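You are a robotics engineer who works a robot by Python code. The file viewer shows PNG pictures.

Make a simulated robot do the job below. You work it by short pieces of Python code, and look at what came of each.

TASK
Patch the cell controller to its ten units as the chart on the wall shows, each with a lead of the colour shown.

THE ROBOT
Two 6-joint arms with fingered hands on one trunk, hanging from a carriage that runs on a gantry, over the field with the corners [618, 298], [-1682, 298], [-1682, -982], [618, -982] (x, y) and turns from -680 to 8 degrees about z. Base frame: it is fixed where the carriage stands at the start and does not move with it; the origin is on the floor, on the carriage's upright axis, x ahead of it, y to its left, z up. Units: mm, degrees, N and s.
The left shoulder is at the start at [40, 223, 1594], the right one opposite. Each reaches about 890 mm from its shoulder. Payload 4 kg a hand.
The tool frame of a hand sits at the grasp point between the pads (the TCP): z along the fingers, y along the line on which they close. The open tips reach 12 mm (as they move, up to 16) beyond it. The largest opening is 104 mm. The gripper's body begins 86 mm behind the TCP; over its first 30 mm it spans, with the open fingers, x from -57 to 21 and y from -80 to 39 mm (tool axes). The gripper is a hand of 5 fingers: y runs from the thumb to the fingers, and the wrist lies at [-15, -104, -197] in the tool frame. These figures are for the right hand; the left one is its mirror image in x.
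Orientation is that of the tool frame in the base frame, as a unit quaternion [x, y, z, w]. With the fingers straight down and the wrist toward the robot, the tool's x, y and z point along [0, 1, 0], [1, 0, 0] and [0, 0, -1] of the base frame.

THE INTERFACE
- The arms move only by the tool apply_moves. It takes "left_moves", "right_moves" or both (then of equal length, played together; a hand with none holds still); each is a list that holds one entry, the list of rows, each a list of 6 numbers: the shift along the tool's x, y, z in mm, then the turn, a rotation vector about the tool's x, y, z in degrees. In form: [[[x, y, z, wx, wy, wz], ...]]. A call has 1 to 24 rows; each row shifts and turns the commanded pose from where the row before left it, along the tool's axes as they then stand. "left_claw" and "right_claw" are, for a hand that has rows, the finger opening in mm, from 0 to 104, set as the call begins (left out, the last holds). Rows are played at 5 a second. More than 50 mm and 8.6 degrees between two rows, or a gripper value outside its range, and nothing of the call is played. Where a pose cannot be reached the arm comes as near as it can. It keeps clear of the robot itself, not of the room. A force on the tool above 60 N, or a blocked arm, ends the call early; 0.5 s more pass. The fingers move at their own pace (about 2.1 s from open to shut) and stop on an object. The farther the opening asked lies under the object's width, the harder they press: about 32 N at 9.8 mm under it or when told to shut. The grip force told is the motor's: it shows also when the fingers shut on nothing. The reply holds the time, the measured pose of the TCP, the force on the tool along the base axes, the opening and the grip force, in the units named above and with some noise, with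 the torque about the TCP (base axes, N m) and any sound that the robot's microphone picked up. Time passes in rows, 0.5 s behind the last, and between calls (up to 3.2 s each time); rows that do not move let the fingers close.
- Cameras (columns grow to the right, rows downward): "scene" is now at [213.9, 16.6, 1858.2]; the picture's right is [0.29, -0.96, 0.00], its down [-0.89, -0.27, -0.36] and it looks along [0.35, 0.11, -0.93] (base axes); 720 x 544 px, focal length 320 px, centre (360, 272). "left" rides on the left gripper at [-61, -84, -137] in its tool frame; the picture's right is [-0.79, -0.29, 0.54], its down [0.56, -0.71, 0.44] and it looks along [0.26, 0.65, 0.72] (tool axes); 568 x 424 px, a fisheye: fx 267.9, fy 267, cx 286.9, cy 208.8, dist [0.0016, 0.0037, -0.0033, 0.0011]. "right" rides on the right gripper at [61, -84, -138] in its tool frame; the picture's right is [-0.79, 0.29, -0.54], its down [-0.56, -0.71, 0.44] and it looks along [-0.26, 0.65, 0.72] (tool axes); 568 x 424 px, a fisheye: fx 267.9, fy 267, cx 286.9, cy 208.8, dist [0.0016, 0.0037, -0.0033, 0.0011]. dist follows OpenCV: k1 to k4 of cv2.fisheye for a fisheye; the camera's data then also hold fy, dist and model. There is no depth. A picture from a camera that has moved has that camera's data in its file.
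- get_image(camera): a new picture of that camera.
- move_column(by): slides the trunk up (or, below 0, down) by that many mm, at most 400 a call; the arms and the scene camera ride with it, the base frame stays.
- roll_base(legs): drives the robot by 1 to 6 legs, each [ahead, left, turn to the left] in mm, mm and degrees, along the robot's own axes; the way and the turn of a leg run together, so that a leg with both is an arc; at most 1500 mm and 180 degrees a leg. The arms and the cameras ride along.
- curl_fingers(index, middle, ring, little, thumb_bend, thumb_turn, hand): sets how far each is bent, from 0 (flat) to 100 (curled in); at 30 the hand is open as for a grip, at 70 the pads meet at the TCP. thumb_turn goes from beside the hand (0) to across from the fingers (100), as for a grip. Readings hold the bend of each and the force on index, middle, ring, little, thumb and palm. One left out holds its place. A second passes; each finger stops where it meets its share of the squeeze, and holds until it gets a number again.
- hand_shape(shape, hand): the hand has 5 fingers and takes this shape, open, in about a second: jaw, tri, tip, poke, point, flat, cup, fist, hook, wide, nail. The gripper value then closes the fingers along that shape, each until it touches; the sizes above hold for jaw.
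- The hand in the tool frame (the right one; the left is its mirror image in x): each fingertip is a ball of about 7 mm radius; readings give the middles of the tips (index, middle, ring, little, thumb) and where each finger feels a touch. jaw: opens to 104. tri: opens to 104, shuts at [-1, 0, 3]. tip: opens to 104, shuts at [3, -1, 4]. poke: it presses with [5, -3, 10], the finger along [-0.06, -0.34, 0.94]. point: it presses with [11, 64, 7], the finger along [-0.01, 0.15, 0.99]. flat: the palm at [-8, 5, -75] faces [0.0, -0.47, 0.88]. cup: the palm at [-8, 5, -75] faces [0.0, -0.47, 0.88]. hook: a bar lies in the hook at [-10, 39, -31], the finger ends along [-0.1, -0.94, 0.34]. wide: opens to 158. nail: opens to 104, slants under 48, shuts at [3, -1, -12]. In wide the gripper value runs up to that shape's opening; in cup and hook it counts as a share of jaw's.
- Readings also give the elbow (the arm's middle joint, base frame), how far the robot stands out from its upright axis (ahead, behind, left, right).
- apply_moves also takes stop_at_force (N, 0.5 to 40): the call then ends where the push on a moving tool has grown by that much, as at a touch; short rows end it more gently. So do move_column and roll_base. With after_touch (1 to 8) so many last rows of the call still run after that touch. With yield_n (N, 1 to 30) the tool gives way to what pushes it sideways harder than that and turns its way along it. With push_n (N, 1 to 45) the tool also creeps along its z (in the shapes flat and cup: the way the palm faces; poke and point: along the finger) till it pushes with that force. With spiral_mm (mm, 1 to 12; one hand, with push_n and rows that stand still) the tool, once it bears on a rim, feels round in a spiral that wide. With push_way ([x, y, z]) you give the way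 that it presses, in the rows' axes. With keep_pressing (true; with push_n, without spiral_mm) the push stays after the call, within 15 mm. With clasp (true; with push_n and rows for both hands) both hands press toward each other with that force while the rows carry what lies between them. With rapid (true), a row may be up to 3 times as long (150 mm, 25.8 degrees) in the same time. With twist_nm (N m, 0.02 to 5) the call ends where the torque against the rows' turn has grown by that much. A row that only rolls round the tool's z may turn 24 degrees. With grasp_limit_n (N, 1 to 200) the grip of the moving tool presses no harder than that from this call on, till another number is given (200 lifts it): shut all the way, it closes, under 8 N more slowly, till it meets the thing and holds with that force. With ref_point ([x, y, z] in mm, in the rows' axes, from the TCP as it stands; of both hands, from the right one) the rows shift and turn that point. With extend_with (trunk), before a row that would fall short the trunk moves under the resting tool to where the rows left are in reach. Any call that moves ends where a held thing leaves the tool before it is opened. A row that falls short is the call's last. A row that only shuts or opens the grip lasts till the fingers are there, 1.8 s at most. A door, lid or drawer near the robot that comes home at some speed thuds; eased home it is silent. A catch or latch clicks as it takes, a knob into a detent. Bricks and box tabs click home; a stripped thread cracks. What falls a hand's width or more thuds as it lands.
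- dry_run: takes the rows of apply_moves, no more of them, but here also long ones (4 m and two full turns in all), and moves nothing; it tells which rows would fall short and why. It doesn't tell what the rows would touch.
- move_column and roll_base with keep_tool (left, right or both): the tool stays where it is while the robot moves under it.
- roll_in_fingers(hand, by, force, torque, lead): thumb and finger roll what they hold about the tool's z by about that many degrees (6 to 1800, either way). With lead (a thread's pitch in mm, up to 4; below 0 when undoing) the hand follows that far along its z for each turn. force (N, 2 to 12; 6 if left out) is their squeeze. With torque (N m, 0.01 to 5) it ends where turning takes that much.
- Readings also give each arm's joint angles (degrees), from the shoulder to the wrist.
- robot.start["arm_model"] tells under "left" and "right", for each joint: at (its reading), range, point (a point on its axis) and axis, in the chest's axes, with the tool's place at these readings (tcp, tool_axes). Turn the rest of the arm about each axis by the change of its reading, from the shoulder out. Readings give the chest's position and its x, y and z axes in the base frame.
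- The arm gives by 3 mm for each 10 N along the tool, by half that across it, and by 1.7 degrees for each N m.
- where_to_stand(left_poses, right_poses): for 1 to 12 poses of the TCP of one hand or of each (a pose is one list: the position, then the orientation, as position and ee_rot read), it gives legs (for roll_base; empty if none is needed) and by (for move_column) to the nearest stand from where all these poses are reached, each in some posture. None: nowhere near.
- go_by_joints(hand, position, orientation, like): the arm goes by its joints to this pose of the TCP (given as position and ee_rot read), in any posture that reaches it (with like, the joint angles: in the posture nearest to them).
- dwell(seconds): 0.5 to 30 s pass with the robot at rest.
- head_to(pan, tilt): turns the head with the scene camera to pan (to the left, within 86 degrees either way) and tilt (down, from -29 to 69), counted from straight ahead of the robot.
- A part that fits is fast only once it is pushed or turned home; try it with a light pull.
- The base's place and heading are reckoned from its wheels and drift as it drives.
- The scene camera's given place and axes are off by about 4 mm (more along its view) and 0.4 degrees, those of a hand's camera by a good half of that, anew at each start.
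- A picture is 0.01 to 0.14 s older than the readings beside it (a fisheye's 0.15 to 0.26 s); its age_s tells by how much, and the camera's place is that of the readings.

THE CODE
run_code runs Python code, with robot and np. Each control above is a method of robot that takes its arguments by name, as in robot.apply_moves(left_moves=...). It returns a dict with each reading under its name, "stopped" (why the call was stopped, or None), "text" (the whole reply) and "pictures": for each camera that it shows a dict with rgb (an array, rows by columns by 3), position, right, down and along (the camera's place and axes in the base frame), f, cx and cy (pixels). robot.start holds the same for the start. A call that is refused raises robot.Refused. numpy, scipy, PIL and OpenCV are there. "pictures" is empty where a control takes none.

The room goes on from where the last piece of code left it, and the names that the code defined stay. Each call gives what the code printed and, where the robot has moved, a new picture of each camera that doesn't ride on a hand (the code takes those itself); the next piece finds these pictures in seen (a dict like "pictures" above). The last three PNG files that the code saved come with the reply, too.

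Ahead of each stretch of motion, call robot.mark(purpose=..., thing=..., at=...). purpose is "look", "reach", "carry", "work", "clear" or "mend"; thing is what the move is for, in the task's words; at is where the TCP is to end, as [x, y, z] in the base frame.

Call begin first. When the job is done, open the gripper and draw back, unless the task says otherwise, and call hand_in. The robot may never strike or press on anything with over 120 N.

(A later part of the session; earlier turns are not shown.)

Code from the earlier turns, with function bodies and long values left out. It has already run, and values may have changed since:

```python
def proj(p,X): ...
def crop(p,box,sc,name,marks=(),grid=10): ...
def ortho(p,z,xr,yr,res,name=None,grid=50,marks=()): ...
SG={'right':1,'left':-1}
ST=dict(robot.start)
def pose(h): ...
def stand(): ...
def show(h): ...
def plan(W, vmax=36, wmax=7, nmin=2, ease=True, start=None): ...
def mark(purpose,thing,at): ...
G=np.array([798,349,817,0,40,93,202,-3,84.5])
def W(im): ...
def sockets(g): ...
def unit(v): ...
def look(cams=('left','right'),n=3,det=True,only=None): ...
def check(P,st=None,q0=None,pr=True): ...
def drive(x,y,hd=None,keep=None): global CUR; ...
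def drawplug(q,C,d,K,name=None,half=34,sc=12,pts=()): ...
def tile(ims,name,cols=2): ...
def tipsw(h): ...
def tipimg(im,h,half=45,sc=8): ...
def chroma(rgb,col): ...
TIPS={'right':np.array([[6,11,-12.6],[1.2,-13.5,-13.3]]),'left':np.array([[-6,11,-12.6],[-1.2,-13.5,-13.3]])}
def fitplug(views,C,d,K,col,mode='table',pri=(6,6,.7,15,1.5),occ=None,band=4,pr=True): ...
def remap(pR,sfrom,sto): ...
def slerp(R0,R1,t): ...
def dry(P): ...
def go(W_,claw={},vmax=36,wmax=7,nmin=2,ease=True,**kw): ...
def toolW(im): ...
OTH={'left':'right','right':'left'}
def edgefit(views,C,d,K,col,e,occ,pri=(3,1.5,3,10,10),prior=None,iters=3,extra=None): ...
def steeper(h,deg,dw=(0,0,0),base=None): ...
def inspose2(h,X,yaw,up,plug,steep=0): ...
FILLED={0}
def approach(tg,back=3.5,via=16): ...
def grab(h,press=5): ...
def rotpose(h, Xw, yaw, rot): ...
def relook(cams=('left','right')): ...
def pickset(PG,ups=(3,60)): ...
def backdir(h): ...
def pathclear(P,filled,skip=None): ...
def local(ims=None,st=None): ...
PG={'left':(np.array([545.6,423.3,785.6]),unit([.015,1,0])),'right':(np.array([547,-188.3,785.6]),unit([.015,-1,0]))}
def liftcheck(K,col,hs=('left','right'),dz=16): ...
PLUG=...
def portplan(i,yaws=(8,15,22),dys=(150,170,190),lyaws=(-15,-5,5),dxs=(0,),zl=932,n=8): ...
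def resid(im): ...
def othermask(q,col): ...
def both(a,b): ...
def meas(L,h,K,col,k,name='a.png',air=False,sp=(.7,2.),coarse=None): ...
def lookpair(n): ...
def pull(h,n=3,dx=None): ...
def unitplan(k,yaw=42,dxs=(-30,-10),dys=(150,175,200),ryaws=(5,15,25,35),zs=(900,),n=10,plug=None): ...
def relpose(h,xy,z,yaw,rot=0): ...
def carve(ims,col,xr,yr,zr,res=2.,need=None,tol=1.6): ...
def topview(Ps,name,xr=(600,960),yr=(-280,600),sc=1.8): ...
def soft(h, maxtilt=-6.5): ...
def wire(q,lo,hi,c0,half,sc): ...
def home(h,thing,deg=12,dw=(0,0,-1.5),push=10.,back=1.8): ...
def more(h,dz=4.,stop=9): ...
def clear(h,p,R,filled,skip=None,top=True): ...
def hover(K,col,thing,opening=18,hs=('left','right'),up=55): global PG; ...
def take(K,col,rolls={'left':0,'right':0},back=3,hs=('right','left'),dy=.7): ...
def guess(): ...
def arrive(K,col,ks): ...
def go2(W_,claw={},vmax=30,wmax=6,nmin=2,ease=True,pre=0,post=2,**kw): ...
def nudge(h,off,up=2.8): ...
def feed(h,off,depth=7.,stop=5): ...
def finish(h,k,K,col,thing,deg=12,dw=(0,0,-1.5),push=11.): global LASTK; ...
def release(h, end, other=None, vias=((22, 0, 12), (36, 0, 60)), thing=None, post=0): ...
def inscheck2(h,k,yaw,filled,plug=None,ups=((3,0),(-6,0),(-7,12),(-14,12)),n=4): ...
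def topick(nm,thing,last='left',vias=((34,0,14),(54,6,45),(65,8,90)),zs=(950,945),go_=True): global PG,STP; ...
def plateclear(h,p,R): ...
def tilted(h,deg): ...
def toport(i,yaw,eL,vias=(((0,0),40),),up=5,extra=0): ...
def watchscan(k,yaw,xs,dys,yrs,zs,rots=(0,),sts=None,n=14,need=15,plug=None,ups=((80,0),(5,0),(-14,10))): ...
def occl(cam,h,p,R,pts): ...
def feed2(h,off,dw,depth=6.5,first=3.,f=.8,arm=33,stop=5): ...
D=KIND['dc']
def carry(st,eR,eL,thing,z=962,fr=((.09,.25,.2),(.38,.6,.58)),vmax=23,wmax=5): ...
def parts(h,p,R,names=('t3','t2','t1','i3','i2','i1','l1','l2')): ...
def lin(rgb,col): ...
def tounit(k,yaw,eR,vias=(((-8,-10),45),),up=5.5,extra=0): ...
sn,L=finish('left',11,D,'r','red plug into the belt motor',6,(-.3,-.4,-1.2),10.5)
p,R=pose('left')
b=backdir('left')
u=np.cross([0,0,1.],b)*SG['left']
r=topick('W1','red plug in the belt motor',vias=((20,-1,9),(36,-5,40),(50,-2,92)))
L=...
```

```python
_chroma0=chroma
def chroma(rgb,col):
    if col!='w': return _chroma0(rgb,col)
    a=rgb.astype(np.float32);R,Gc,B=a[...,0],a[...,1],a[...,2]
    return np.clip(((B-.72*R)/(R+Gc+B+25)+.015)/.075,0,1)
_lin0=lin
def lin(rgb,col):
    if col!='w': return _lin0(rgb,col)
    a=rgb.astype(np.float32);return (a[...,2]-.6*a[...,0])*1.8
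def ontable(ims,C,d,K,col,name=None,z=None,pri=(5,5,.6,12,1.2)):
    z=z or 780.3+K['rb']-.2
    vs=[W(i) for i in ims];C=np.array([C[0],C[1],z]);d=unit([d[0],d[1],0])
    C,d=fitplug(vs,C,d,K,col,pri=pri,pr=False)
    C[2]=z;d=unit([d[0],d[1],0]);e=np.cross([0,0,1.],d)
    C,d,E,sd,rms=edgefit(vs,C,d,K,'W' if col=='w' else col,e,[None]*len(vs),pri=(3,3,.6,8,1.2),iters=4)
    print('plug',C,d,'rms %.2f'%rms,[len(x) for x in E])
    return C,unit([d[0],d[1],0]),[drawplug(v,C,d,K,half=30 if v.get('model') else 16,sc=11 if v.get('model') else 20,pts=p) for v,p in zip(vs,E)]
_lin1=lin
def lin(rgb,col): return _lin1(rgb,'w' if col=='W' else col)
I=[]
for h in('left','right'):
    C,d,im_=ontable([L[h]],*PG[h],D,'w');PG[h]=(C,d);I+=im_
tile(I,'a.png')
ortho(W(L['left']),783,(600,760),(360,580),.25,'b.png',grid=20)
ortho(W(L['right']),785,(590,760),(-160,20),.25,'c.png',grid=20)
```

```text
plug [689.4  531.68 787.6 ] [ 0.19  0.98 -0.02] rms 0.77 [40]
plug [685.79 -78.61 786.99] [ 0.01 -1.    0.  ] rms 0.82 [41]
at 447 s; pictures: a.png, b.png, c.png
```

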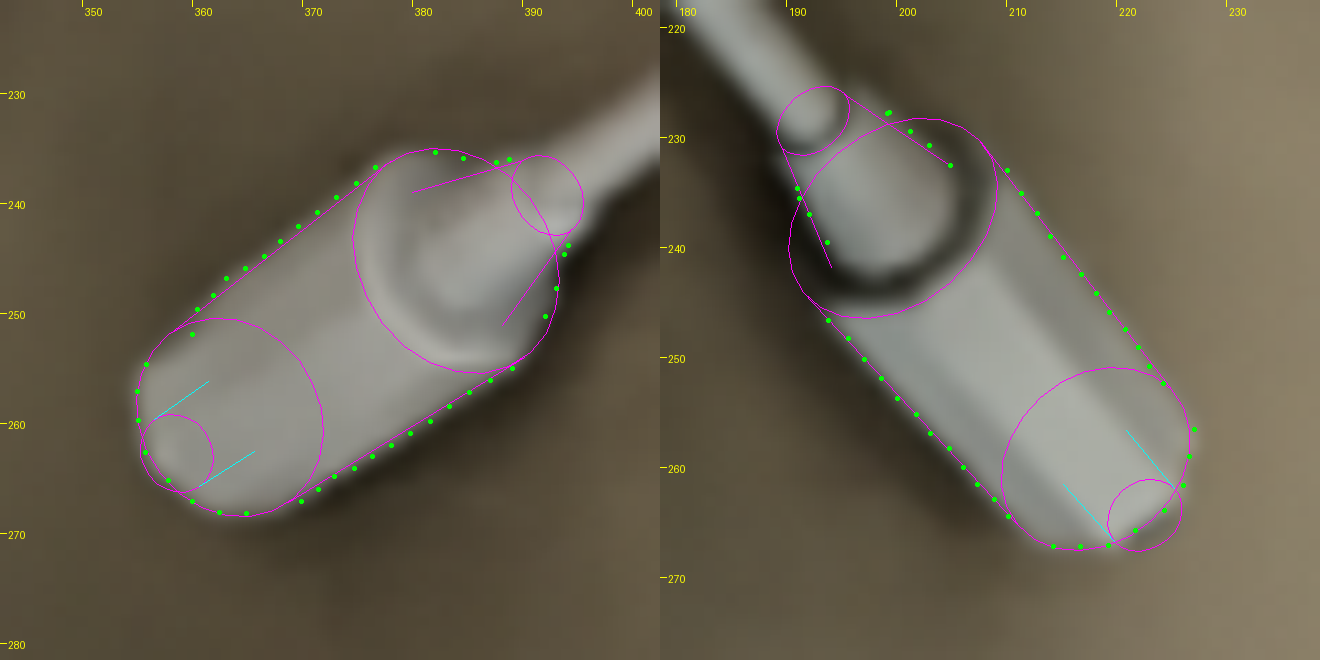

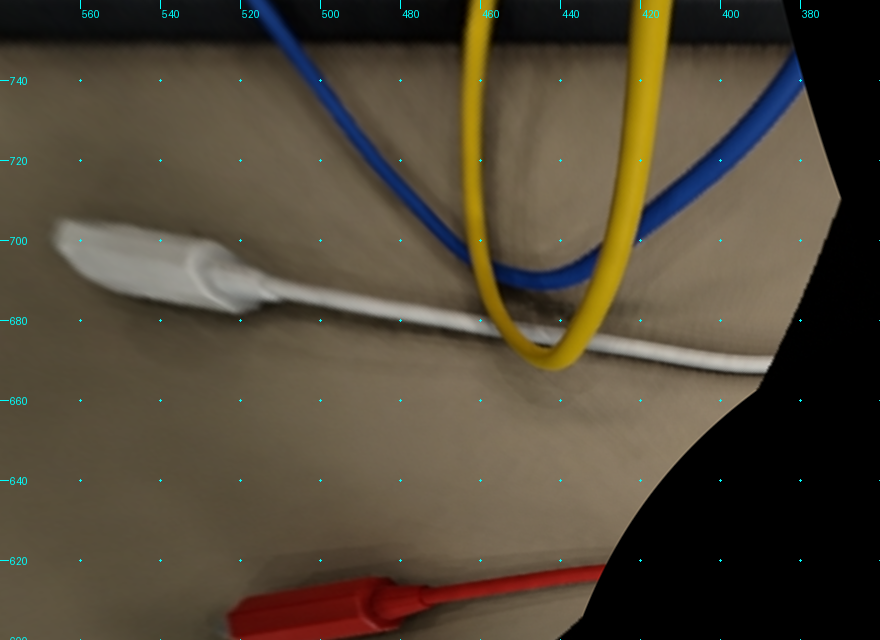

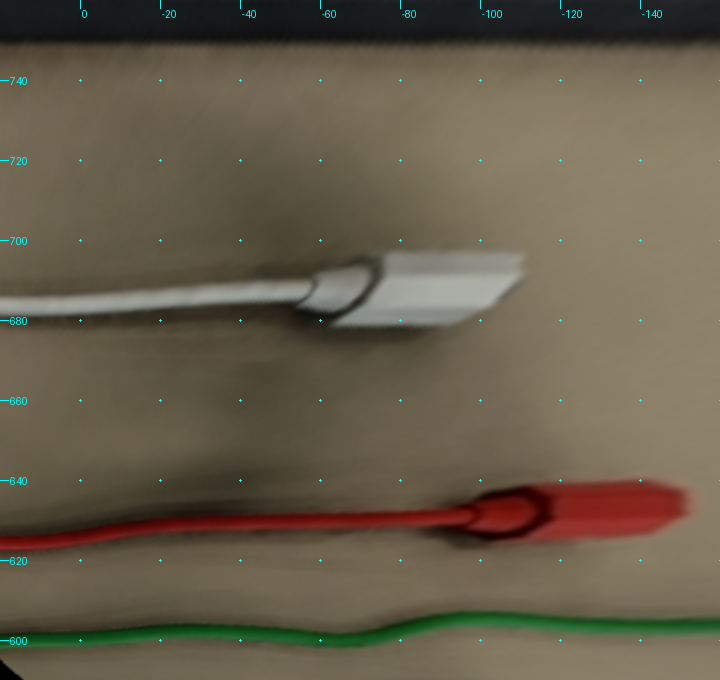

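```python
def take(K,col,rolls={'left':0,'right':0},back={'left':5,'right':6},hs=('right','left'),dy=.7,sh={'left':(0,0),'right':(0,0)},lift=16,fx=.8):
    Wp={}
    for h in hs: Wp.update(approach({h:(PG[h][0]-dy*PG[h][1]+[*sh[h],0],unit(PG[h][1]*[fx,1,0]),rolls[h])},back=back[h]))
    r=go(Wp,stop_at_force=4,vmax=20)
    for h in hs: show(h);print(tipsw(h))
    if r['stopped']:
        L=look(det=False);tile([tipimg(L[h],h,50,7) for h in hs],'a.png');return False
    for h in hs:
        if not grab(h):
            L=look(det=False);tile([tipimg(L[h],h,50,7) for h in hs],'a.png');return False
    if lift: liftcheck(K,col,dz=lift)
    for h in hs: print(h,ST[h+'_touch'],np.array(ST[h+'_fingertips'])[[0,4]].tolist())
    return True
ok=take(D,'w',sh={'left':(0,0),'right':(-.7,0)},lift=0);print(ok)
if ok:
    mark('carry','white lead out from under the yellow loops',pose('right')[0]+[-48,9,22])
    Wp={h:[(pose(h)[0]+v*np.array([1,SG[h],1]),pose(h)[1]) for v in(np.array([-6,2,11]),np.array([-48,8,21]))] for h in('left','right')}
    r=go2(Wp,claw={'left':0,'right':0},vmax=13,grasp_limit_n=12,post=1)
    L=relook(('left','right','scene'))
    for h in('left','right'): show(h);print(ST[h+'_touch'],np.array(ST[h+'_fingertips'])[[0,4]].tolist())
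    tile([tipimg(L[h],h,40,8) for h in('left','right')],'a.png');tile([crop(L[c]['p'],(0,0,568,424),1.7,None,grid=50) for c in('left','right')],'b.png')
    crop(L['scene']['p'],(240,140,580,360),4,'c.png',grid=20)
```

```text
chk right rows 5 err 0.0 margin 2.3 dq 5 minq6 45 [  9.83  -7.23  54.05 -84.05 -45.28  47.98]
 chk left rows 5 err 0.0 margin 3.1 dq 4 minq6 36 [  7.1   -5.22  57.95 -82.64 -36.3   43.11]
t 449.9 stopped None left joints allow a turn about the tool's z of: [120.0, -50.0] | right joints allow a turn about the tool's z of: [40.0, -120.0]
right p [685.4, -85.3, 787.0] F [0.2, -0.1, 0.3] w 20.7 gf 0.1 ff [0.0, 0.0, 0.0, 0.2, 0.0, 0.1] q [ 10.5  -7.2  53.4 -84.  -45.7  47.9]
[[704.86 -73.88 792.24]
 [669.66 -73.24 792.95]]
left p [690.3, 539.0, 785.2] F [0.7, 0.5, 0.5] w 20.1 gf 0.0 ff [0.1, 0.0, 0.0, 0.0, 0.1, 0.0] q [  7.4  -5.2  57.6 -82.8 -36.6  43.3]
[[706.49 524.43 791.04]
 [671.75 529.49 790.16]]
right pressed tips z [788.44 788.43] F [-2.3, 0.0, 4.1] ff [2.4, 0.0, 0.1, 0.0, 2.7, 0.0] contact at [681.42 -74.54] None
right shut tips z [786.61 787.6 ] w 11.0 ff [9.2, 0.0, 0.1, 0.0, 3.7, 0.0] None
left pressed tips z [788.69 789.64] F [0.4, 0.4, 4.9] ff [3.0, 0.0, 0.0, 0.1, 1.9, 0.1] contact at [694.84 529.4 ] None
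left shut tips z [787.47 789.16] w 11.4 ff [8.5, 0.0, 0.0, 0.1, 3.1, 0.1] None
right [[7.4, 5.4, -9.1], None, None, None, [1.9, -7.1, -12.5]] [[7.4, 9.5, -12.8], [1.0, -13.0, -13.1]]
left [[-7.8, 5.1, -8.4], None, None, None, [-2.4, -6.9, -13.1]] [[-7.5, 10.4, -13.2], [-0.2, -13.5, -13.8]]
True
 chk left rows 7 err 0.0 margin 3.5 dq 3 minq6 36 [ -1.7   -7.47  71.15 -79.49 -37.17  36.2 ]
 chk right rows 7 err 0.0 margin 1.4 dq 3 minq6 46 [  1.04  -9.64  67.37 -82.48 -46.2   41.76]
t 458.7 stopped None left joints allow a turn about the tool's z of: [160.0, -80.0] | right joints allow a turn about the tool's z of: [70.0, -150.0]
[(0, 0, 0.0, [0.0, 0.0, 0.0]), (0, 0, 0.0, [0.0, 0.0, 0.0]), (6, 0, 0.17, [0.0, 0.02, 0.04])]
left p [642.9, 530.9, 802.9] F [0.0, 0.1, 0.1] w 8.7 gf 5.3 ff [4.8, 0.0, 0.0, 0.1, 4.8, 0.0] q [ -1.6  -7.7  71.2 -79.4 -37.4  35.8]
[[-3.9, 5.6, -12.0], None, None, None, [-2.0, -6.9, -13.0]] [[-7.2, 9.7, -12.1], [-0.9, -13.6, -13.2]]
right p [637.3, -76.3, 800.5] F [-0.5, -0.2, 0.6] w 8.3 gf 6.1 ff [4.7, 0.0, 0.0, 0.1, 4.7, 0.0] q [  0.9  -9.6  67.5 -82.2 -46.1  41.5]
[[5.5, 5.9, -12.7], None, None, None, [1.6, -7.3, -12.2]] [[6.1, 9.7, -11.5], [0.6, -12.5, -14.0]]
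at 459 s; pictures: scene, a.png, b.png, c.png
```

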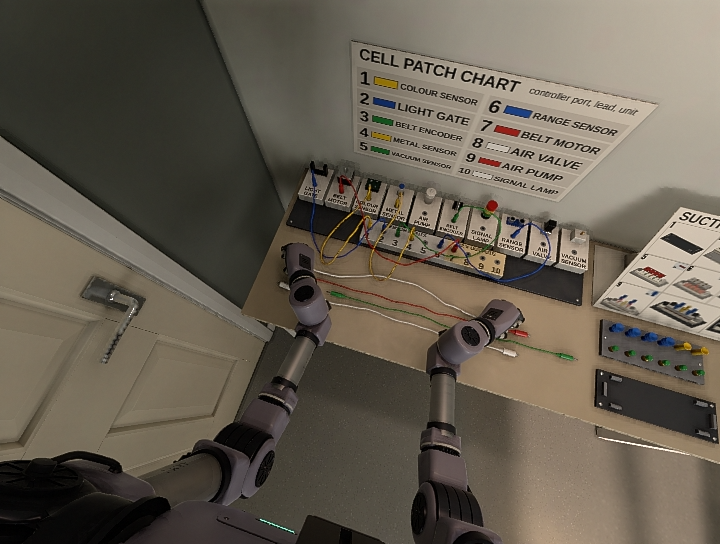

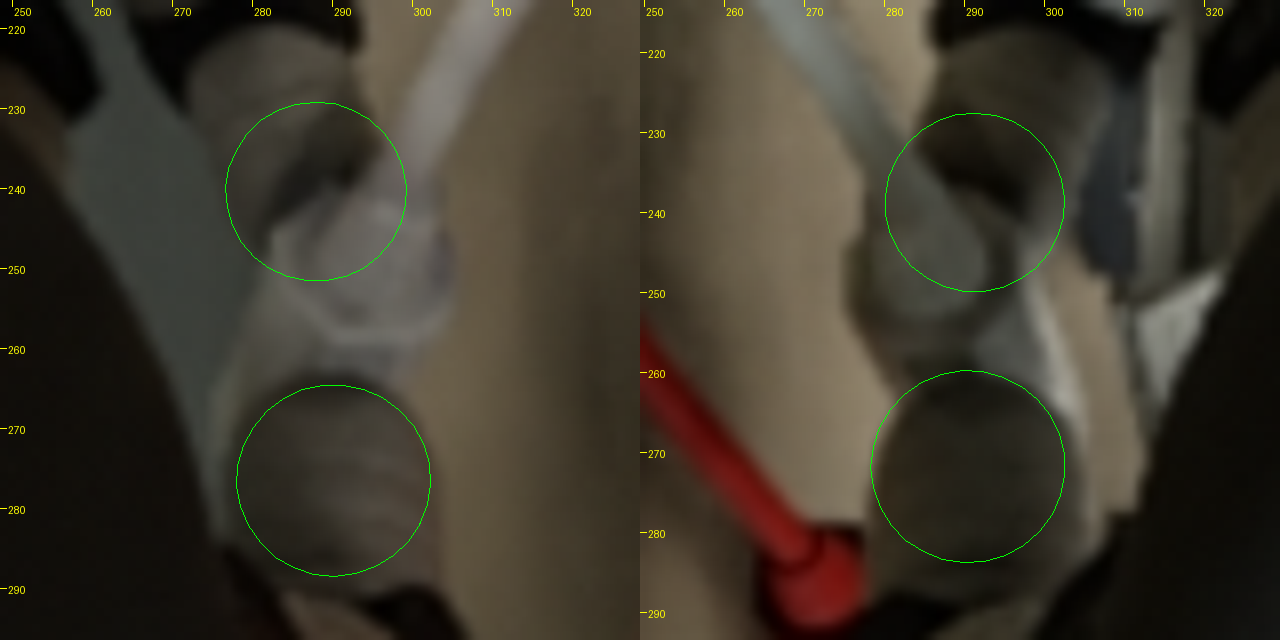

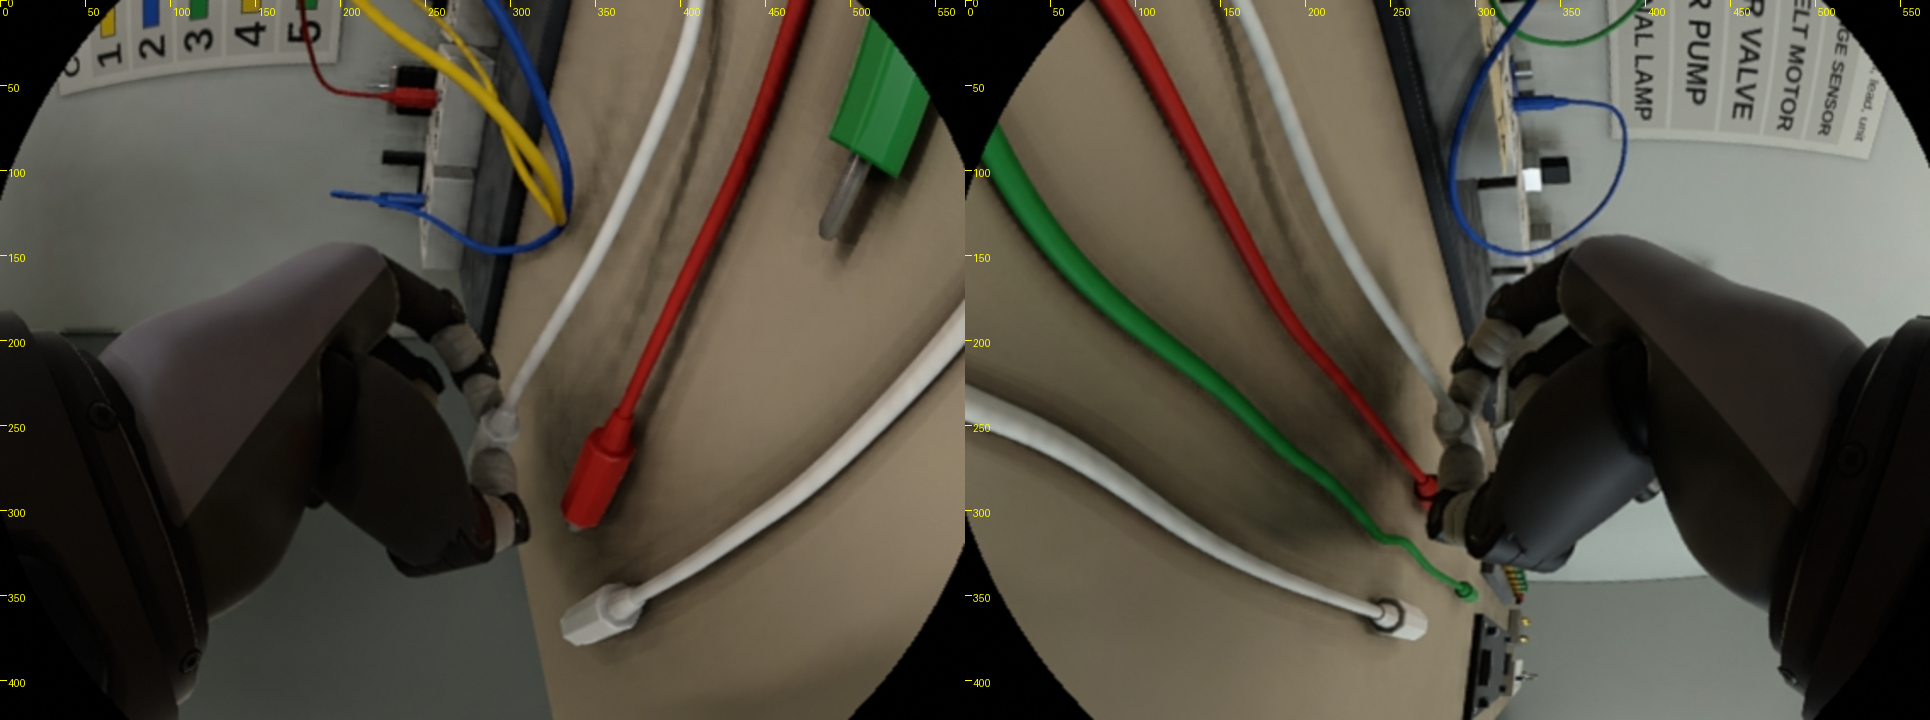

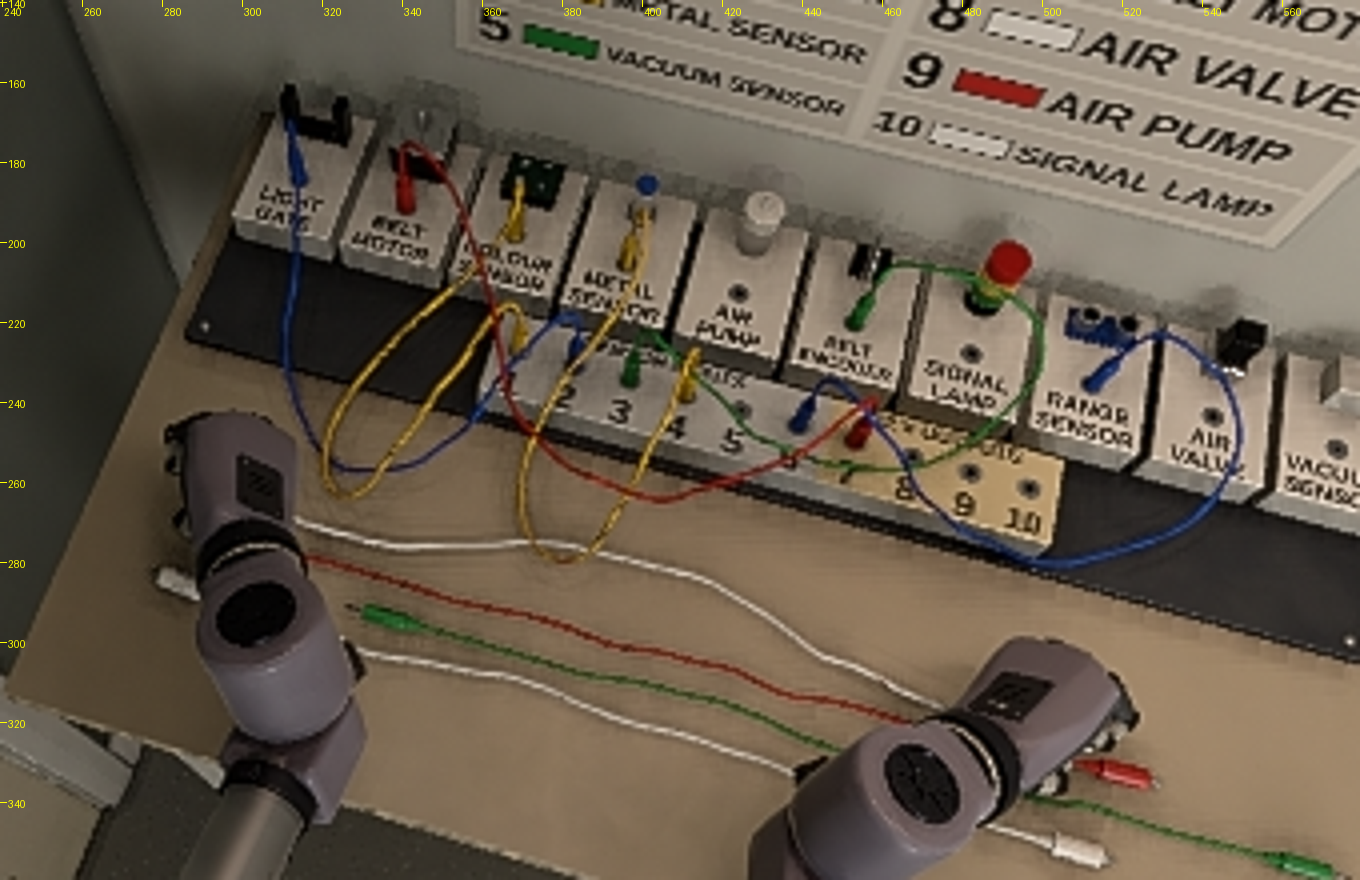

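```python
KK=D;guess();X=sockets(G)
st=(142,98,stand()[2],0)
eR=inspose2('right',X[7],6,7,PLUG['right']);eL=rotpose('left',(795,233,938),20,0)
E={'right':eR,'left':eL};Wp={}
for h in E:
    p,R=remap(E[h],st,stand());p=p.copy();p[2]+=962-(p+R@TIPS[h].mean(0))[2];p0,R0=pose(h);c0=p0+R0@TIPS[h].mean(0);w=[]
    for dx,dy,dz,fR in((-14,7,42,.1),(-22,26,88,.32),(25,95,132,.66)):
        Rk=slerp(R0,R,fR);w.append((c0+[dx,SG[h]*dy,dz]-Rk@TIPS[h].mean(0),Rk))
    Wp[h]=w+[(p,R)]
P=plan(Wp,23,5);print(check(P),dry(P));pathclear(P,FILLED)
for i in range(0,len(P['right'][0]),2):
    c=[P[h][0][i]+P[h][1][i]@TIPS[h].mean(0) for h in('left','right')];print(i,np.round(c[0]),np.round(c[1]),round(np.linalg.norm(c[0]-c[1])))
```

```text
chk right rows 25 err 0.0 margin -2.8 dq 9 minq6 46 [ 30.79 -11.22  72.01  26.15 -64.04  21.28]
 chk left rows 25 err 0.0 margin -4.3 dq 8 minq6 38 [ 22.07  -9.71  84.03   4.93 -58.09  45.45]
DRY {'left hand would fall short': "row 4, 5, 6, 7, 8, 9, 10, 11, 12, 13, 14, 15, 16, 17 (row 4: the arm would meet the robot's body; short by 10.0 mm and 4.0 degrees; another posture of the arm reaches the last pose; with extend_with the robot looks for a place from which the rows are in reach)", 'right hand would fall short': "row 2, 3, 4, 5, 6, 7, 8, 9, 10, 11, 12, 13, 14, 15 (row 2: the arm would meet the robot's body; short by 4.0 mm and 1.0 degrees; another posture of the arm reaches the last pose; with extend_with the robot looks for a place from which the rows are in reach)"}
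False False
 clear right ('ctrl', (68.3, 'i1'), 1)
 clear left ('plug0', (95.2, 't3'), 25)
0 [640. 519. 809.] [636. -64. 807.] 584
2 [630. 515. 839.] [626. -60. 837.] 575
4 [623. 507. 868.] [619. -52. 866.] 560
6 [619. 499. 888.] [615. -44. 886.] 543
8 [620. 486. 905.] [616. -32. 902.] 519
10 [631. 466. 920.] [627. -14. 917.] 480
12 [648. 442. 933.] [644.   8. 930.] 434
14 [667. 423. 942.] [663.  33. 939.] 391
16 [687. 408. 948.] [684.  59. 946.] 350
18 [711. 394. 954.] [709.  88. 953.] 307
20 [739. 382. 958.] [737. 119. 958.] 263
22 [770. 371. 961.] [770. 154. 961.] 218
24 [799. 364. 962.] [800. 185. 962.] 179
at 459 s; pictures: scene
```

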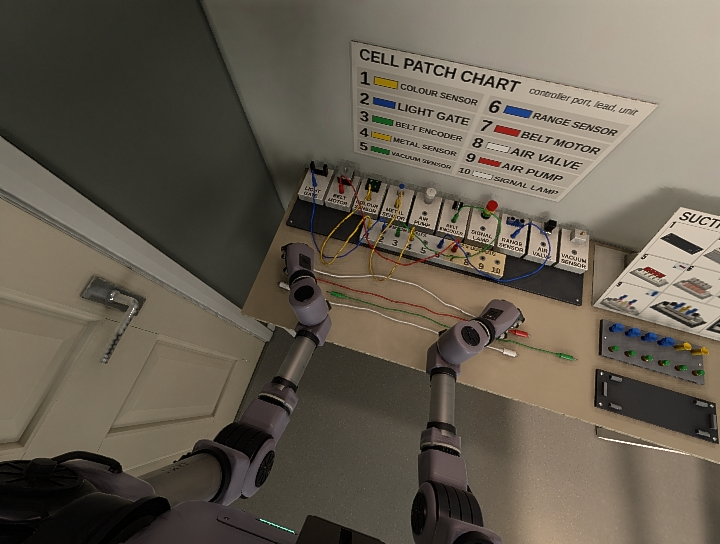

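```python
q=W(L['scene'])
def bp(q,uv,z):
    d=q['right']*(uv[0]-q['cx'])/q['f']+q['down']*(uv[1]-q['cy'])/q['f']+q['along'];return q['position']+d*(z-q['position'][2])/d[2]
for z in(783,790,800): print(z,bp(q,(381,279.5),z),bp(q,(386,277),782))
def liftplan(E,steps,start=None):
    Wp={}
    for h in E:
        p,R=E[h];p0,R0=pose(h) if start is None else start[h];c0=p0+R0@TIPS[h].mean(0);w=[]
        for dx,dy,dz,fR in steps:
            Rk=slerp(R0,R,fR);w.append((c0+[dx,SG[h]*dy,dz]-Rk@TIPS[h].mean(0),Rk))
        Wp[h]=w+[(p,R)]
    return Wp
E2={}
for h in E:
    p,R=remap(E[h],st,stand());p=p.copy();p[2]+=962-(p+R@TIPS[h].mean(0))[2];E2[h]=(p,R)
for steps in(((2,6,42,.1),(12,24,88,.32),(60,95,132,.66)),((8,6,42,.1),(24,24,88,.32),(70,95,132,.66)),((15,6,42,.1),(38,24,88,.32),(85,95,132,.66))):
    P=plan(liftplan(E2,steps),23,5);print(steps,check(P),dry(P))
```

```text
783 [667.4  270.66 783.  ] [678.98 259.38 782.  ]
790 [664.86 270.4  790.  ] [678.98 259.38 782.  ]
800 [661.24 270.04 800.  ] [678.98 259.38 782.  ]
 chk right rows 24 err 0.0 margin -1.6 dq 9 minq6 46 [ 30.79 -11.22  72.01  26.15 -64.04  21.28]
 chk left rows 24 err 0.0 margin -2.5 dq 8 minq6 38 [ 22.07  -9.71  84.04   4.92 -58.1   45.46]
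DRY {'left hand would fall short': "row 7, 8, 9, 10, 11, 12, 13, 14, 15, 16, 17 (row 7: the arm would meet the robot's body; short by 7.0 mm and 3.0 degrees; another posture of the arm reaches the last pose; with extend_with the robot looks for a place from which the rows are in reach)", 'right hand would fall short': "row 3, 4, 5, 6, 7, 8, 9, 10, 11, 12, 13, 14, 15, 16, 17 (row 3: the arm would meet the robot's body; short by 13.0 mm and 4.0 degrees; another posture of the arm reaches the last pose; with extend_with the robot looks for a place from which the rows are in reach)"}
((2, 6, 42, 0.1), (12, 24, 88, 0.32), (60, 95, 132, 0.66)) False False
 chk right rows 23 err 0.0 margin -1.3 dq 9 minq6 46 [ 30.79 -11.22  72.01  26.15 -64.04  21.28]
 chk left rows 23 err 0.0 margin -2.0 dq 9 minq6 38 [ 22.07  -9.71  84.04   4.92 -58.1   45.46]
DRY {'left hand would fall short': "row 10, 11, 12, 13, 14, 15, 16, 17 (row 10: the arm would meet the robot's body; short by 14.0 mm and 4.0 degrees; another posture of the arm reaches the last pose; with extend_with the robot looks for a place from which the rows are in reach)", 'right hand would fall short': "row 3, 4, 5, 6, 7, 8, 9, 10, 11, 12, 13, 14, 15, 16 (row 3: the arm would meet the robot's body; short by 12.0 mm and 4.0 degrees; another posture of the arm reaches the last pose; with extend_with the robot looks for a place from which the rows are in reach)"}
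((8, 6, 42, 0.1), (24, 24, 88, 0.32), (70, 95, 132, 0.66)) False False
 chk right rows 23 err 0.0 margin -0.9 dq 9 minq6 46 [ 30.79 -11.22  72.01  26.15 -64.04  21.28]
 chk left rows 23 err 0.0 margin -1.4 dq 9 minq6 38 [ 22.07  -9.71  84.04   4.93 -58.1   45.46]
DRY {'left hand would fall short': "row 11, 12, 13, 15, 16 (row 11: the arm would meet the robot's body; short by 5.0 mm and 2.0 degrees; another posture of the arm reaches the last pose; with extend_with the robot looks for a place from which the rows are in reach)", 'right hand would fall short': "row 3, 4, 5, 6, 7, 8, 9, 10, 11, 12, 13, 14, 15, 16, 17 (row 3: the arm would meet the robot's body; short by 7.0 mm and 2.0 degrees; another posture of the arm reaches the last pose; with extend_with the robot looks for a place from which the rows are in reach)"}
((15, 6, 42, 0.1), (38, 24, 88, 0.32), (85, 95, 132, 0.66)) False False
at 459 s; pictures: scene
```

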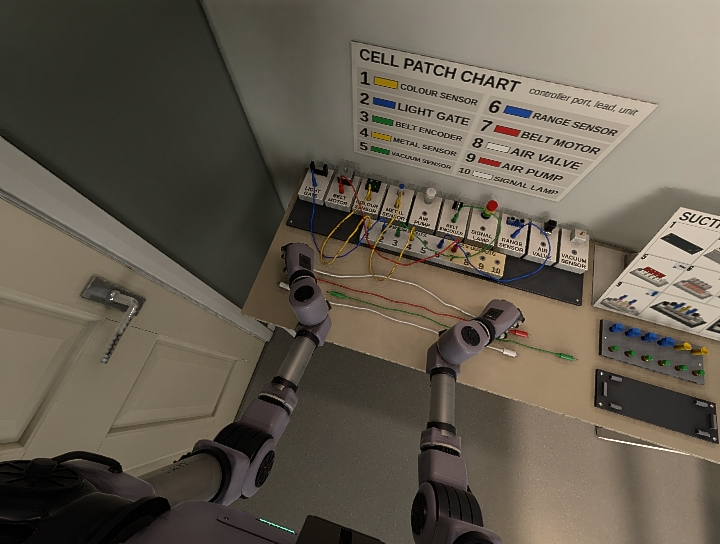

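```python
r=drive(92,stand()[1],None,keep='both')
for h in('left','right'): show(h)
E2={}
for h in E:
    p,R=remap(E[h],st,stand());p=p.copy();p[2]+=962-(p+R@TIPS[h].mean(0))[2];E2[h]=(p,R)
Wp=liftplan(E2,((-6,6,42,.1),(-6,24,88,.32),(30,95,132,.66)))
P=plan(Wp,23,5);ok=check(P) and dry(P);print(ok)
if ok and not r['stopped']:
    mark('carry','white lead to port 8',eR[0])
    r=go2(Wp,vmax=23,wmax=5,post=1)
    for h in('left','right'): show(h)
    L=relook(('left','right','scene'));crop(L['scene']['p'],(240,140,580,360),4,'c.png',grid=20)
    tile([crop(L[c]['p'],(0,0,568,424),1.7,None,grid=50) for c in('left','right')],'b.png')
```

```text
t 460.8 stopped None 
stand [  89.8  225.1 1355.1    0.2]
left p [642.0, 531.5, 802.0] F [-0.1, -1.5, 0.5] w 8.7 gf 6.1 ff [4.9, 0.0, 0.0, 0.0, 4.9, 0.0] q [  9.1  -6.5  58.5 -80.6 -37.8  39.2]
right p [634.4, -75.6, 799.9] F [0.1, 0.8, -0.4] w 8.3 gf 5.5 ff [4.7, 0.0, 0.0, 0.0, 4.5, 0.0] q [ 11.8  -8.2  54.1 -82.8 -46.7  45.2]
 chk right rows 23 err 0.0 margin -0.0 dq 9 minq6 47 [ 30.77 -11.2   71.82  26.22 -63.86  21.17]
 chk left rows 23 err 0.0 margin -0.8 dq 9 minq6 38 [ 22.03  -9.69  83.87   4.96 -57.9   45.43]
False
at 461 s; pictures: scene
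```

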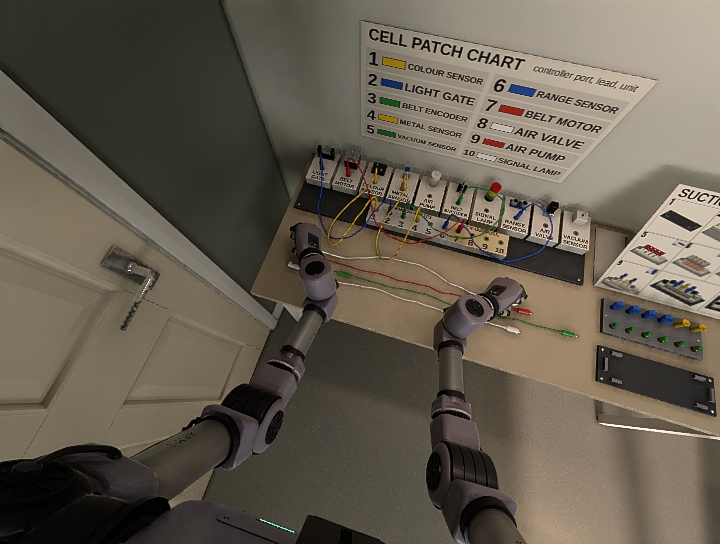

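```python
for steps in(((-4,6,42,.12),(-2,22,86,.36),(38,80,128,.7)),((-4,6,42,.12),(0,20,84,.4),(45,75,125,.72)),((-4,6,42,.14),(2,20,82,.42),(48,70,120,.74))):
    P=plan(liftplan(E2,steps),23,5);print(steps,check(P),dry(P))
```

```text
chk right rows 24 err 0.0 margin 0.6 dq 10 minq6 46 [ 30.77 -11.2   71.82  26.22 -63.86  21.17]
 chk left rows 24 err 0.0 margin 1.6 dq 9 minq6 38 [ 22.03  -9.69  83.87   4.96 -57.9   45.42]
((-4, 6, 42, 0.12), (-2, 22, 86, 0.36), (38, 80, 128, 0.7)) True True
 chk right rows 25 err 0.0 margin 0.7 dq 9 minq6 47 [ 30.77 -11.2   71.82  26.22 -63.86  21.17]
 chk left rows 25 err 0.0 margin 1.8 dq 8 minq6 38 [ 22.04  -9.69  83.87   4.96 -57.9   45.42]
((-4, 6, 42, 0.12), (0, 20, 84, 0.4), (45, 75, 125, 0.72)) True True
 chk right rows 25 err 0.0 margin 0.9 dq 10 minq6 46 [ 30.77 -11.2   71.82  26.22 -63.86  21.17]
 chk left rows 25 err 0.0 margin 2.1 dq 9 minq6 38 [ 22.04  -9.69  83.87   4.96 -57.9   45.42]
((-4, 6, 42, 0.14), (2, 20, 82, 0.42), (48, 70, 120, 0.74)) True True
at 461 s; pictures: scene
```

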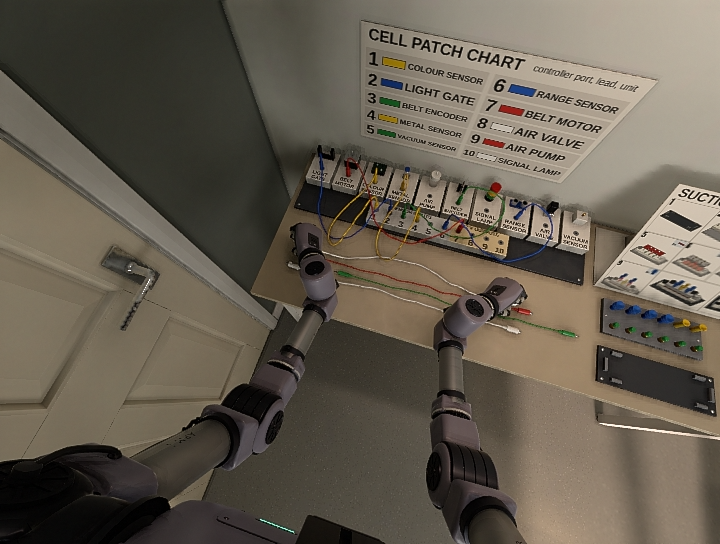

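```python
Wp=liftplan(E2,((-4,7,42,.12),(-2,23,86,.36),(38,80,128,.7)))
mark('carry','white lead to port 8',eR[0])
r=go2(Wp,vmax=23,wmax=5,post=2)
for h in('left','right'): show(h)
L=relook(('left','right','scene'));crop(L['scene']['p'],(240,120,580,340),4,'c.png',grid=20)
tile([crop(L[c]['p'],(0,0,568,424),1.7,None,grid=50) for c in('left','right')],'b.png')
def plain(L,h,half=30,sc=11):
    p,R=toolW(L[h]);t,d=PLUG[h];C=p+R@(t-24.5*d);I=[]
    for c in(h,OTH[h]):
        uv=proj(W(L[c]),C);I.append(crop(L[c]['p'],(int(uv[0])-half,int(uv[1])-half,int(uv[0])+half,int(uv[1])+half),sc,None))
    return I
tile(plain(L,'left')+plain(L,'right'),'a.png')
```

```text
chk right rows 24 err 0.0 margin 0.4 dq 10 minq6 46 [ 30.77 -11.2   71.82  26.22 -63.86  21.17]
 chk left rows 24 err 0.0 margin 1.4 dq 8 minq6 38 [ 22.03  -9.69  83.87   4.96 -57.9   45.42]
t 464.6 stopped None left joints allow a turn about the tool's z of: [190.0, -10.0] | right joints allow a turn about the tool's z of: [130.0, -120.0]
t 467.3 stopped None left joints allow a turn about the tool's z of: [110.0, -110.0] | right joints allow a turn about the tool's z of: [80.0, -60.0]
left p [742.7, 357.8, 950.9] F [0.5, 1.0, -0.1] w 9.3 gf 5.2 ff [4.7, 0.1, 0.1, 0.0, 4.8, 0.0] q [ 22.   -9.7  84.    4.9 -58.1  45.2]
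right p [744.2, 195.2, 949.1] F [-0.2, -0.8, 1.0] w 9.4 gf 5.5 ff [5.0, 0.0, 0.0, 0.0, 5.1, 0.1] q [ 31.2 -10.9  71.1  26.6 -63.8  21.1]
[(2, 7, 0.29, [0.19, -0.21, -0.11]), (0, 2, 0.11, [-0.11, 0.05, -0.05]), (3, 0, 0.07, [-0.03, 0.03, 0.02])]
at 467 s; pictures: scene, c.png, b.png, a.png
```

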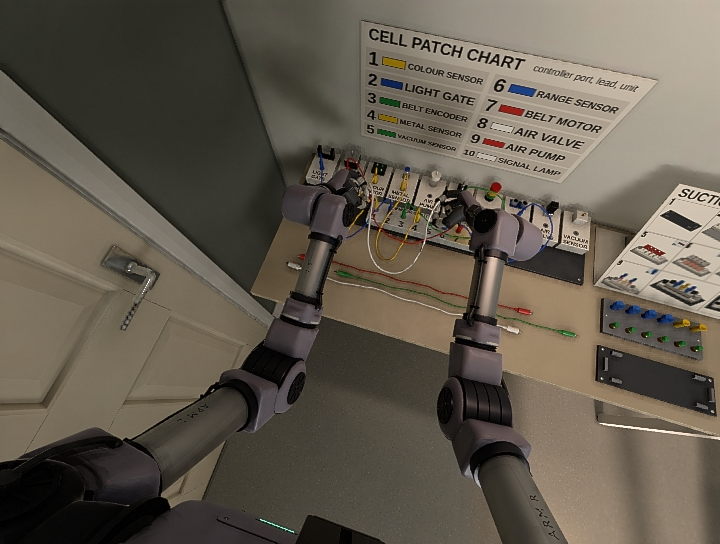

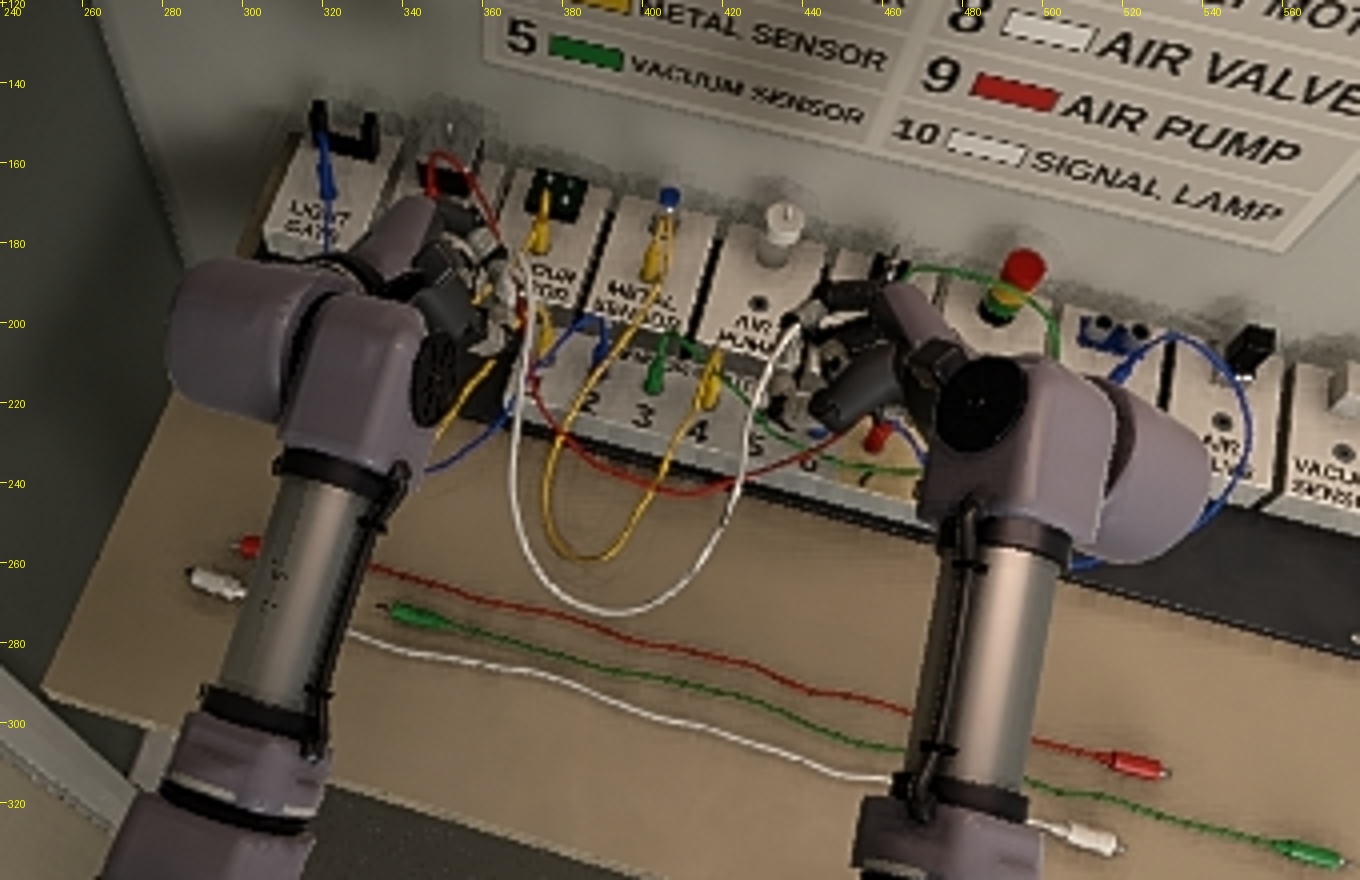

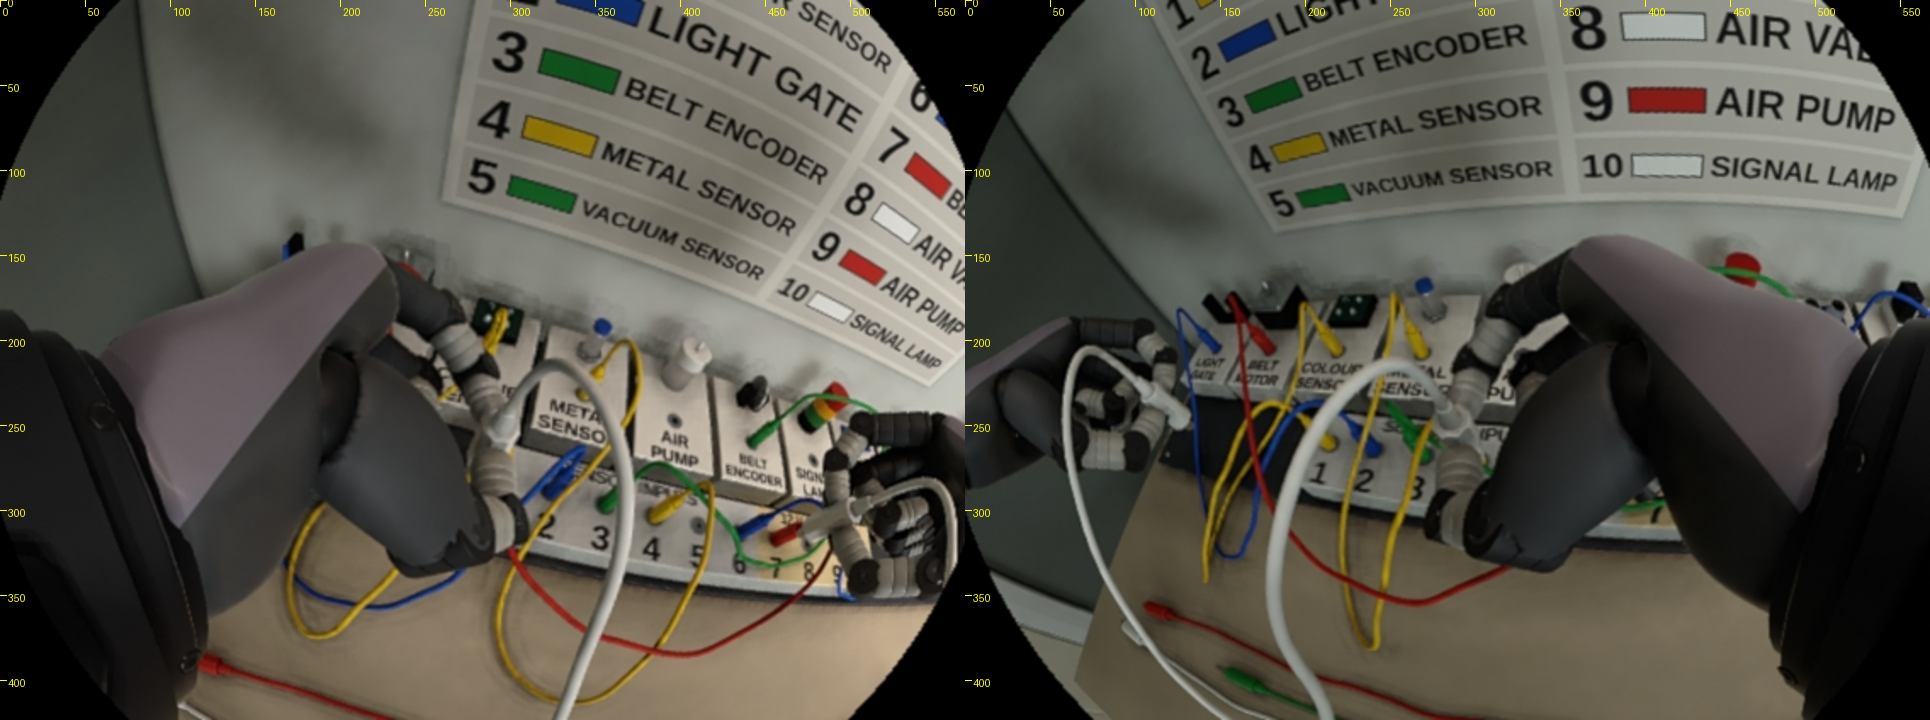

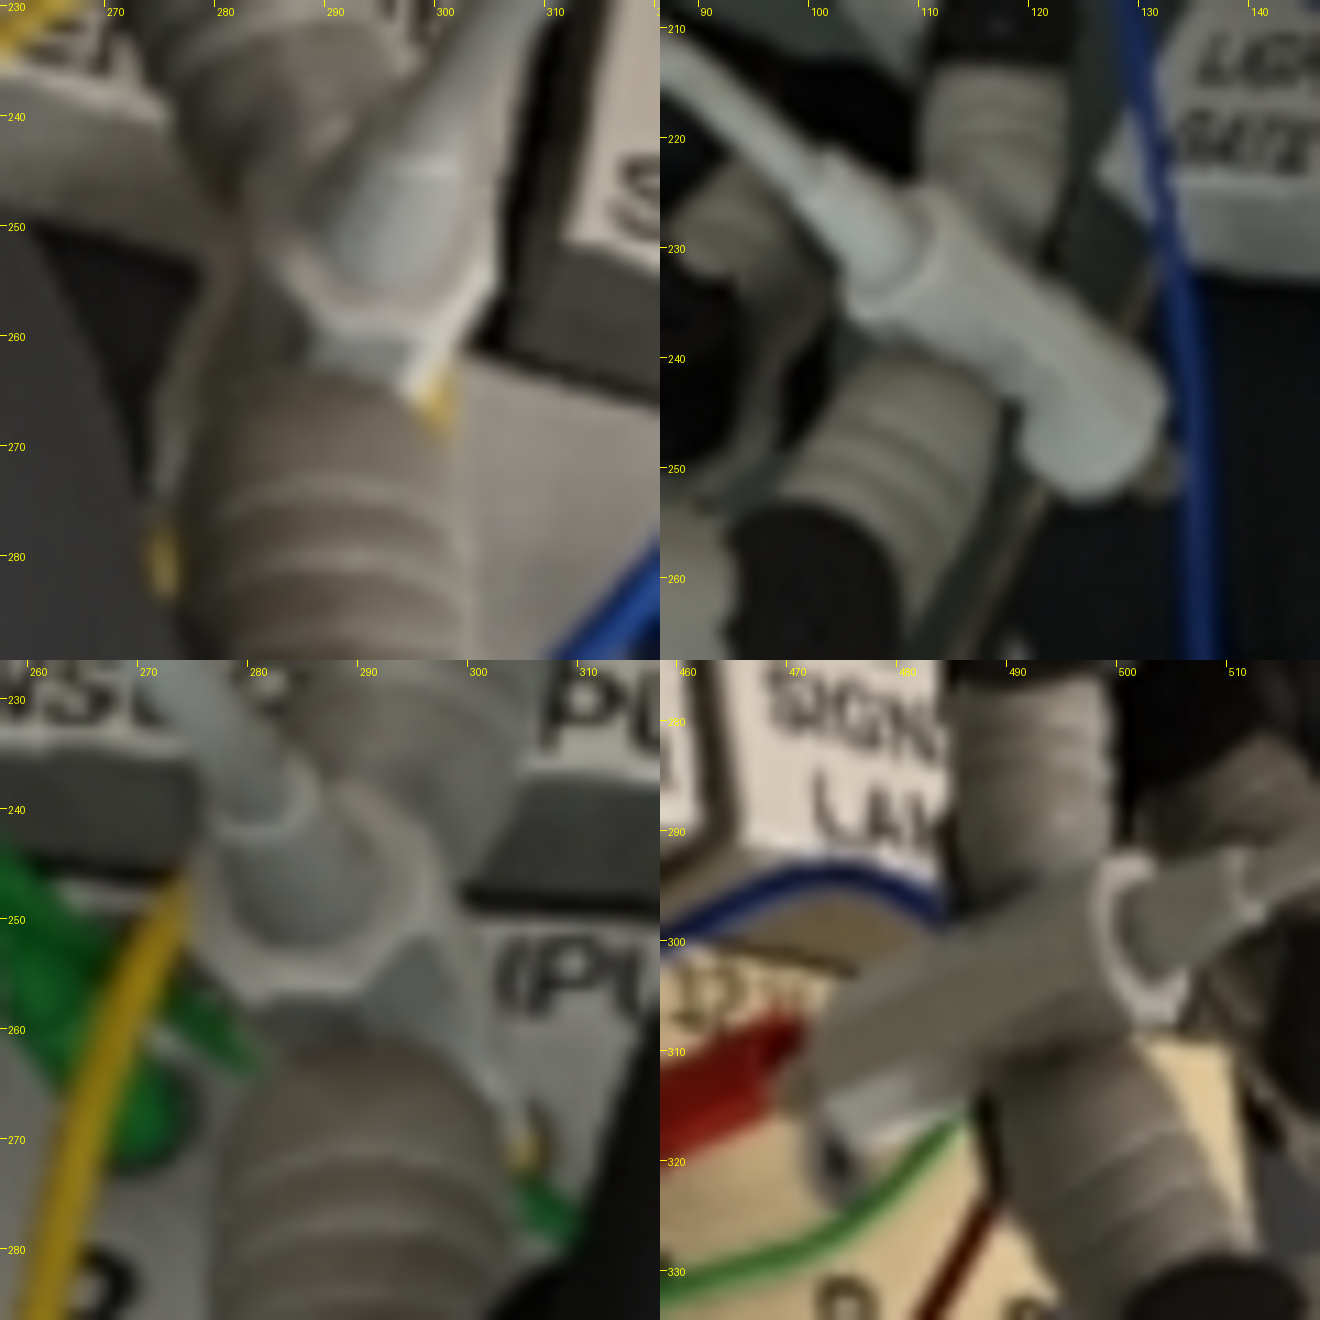

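```python
LA=L
r=drive(st[0],st[1],0)
L=relook(('left','right','scene'));LB=L
tile(plain(L,'left')+plain(L,'right'),'a.png');tile([crop(L[c]['p'],(0,0,568,424),1.7,None,grid=50) for c in('left','right')],'b.png')
crop(L['scene']['p'],(240,130,580,350),4,'c.png',grid=20)
```

```text
t 469.0 stopped None 
stand [ 140.7    99.   1354.1     0.12]
[(4, 9, 0.45, [-0.39, -0.08, 0.17]), (3, 6, 0.88, [0.33, -0.06, -0.38]), (5, 0, 0.23, [-0.04, -0.03, -0.0])]
at 470 s; pictures: scene, a.png, b.png, c.png
```

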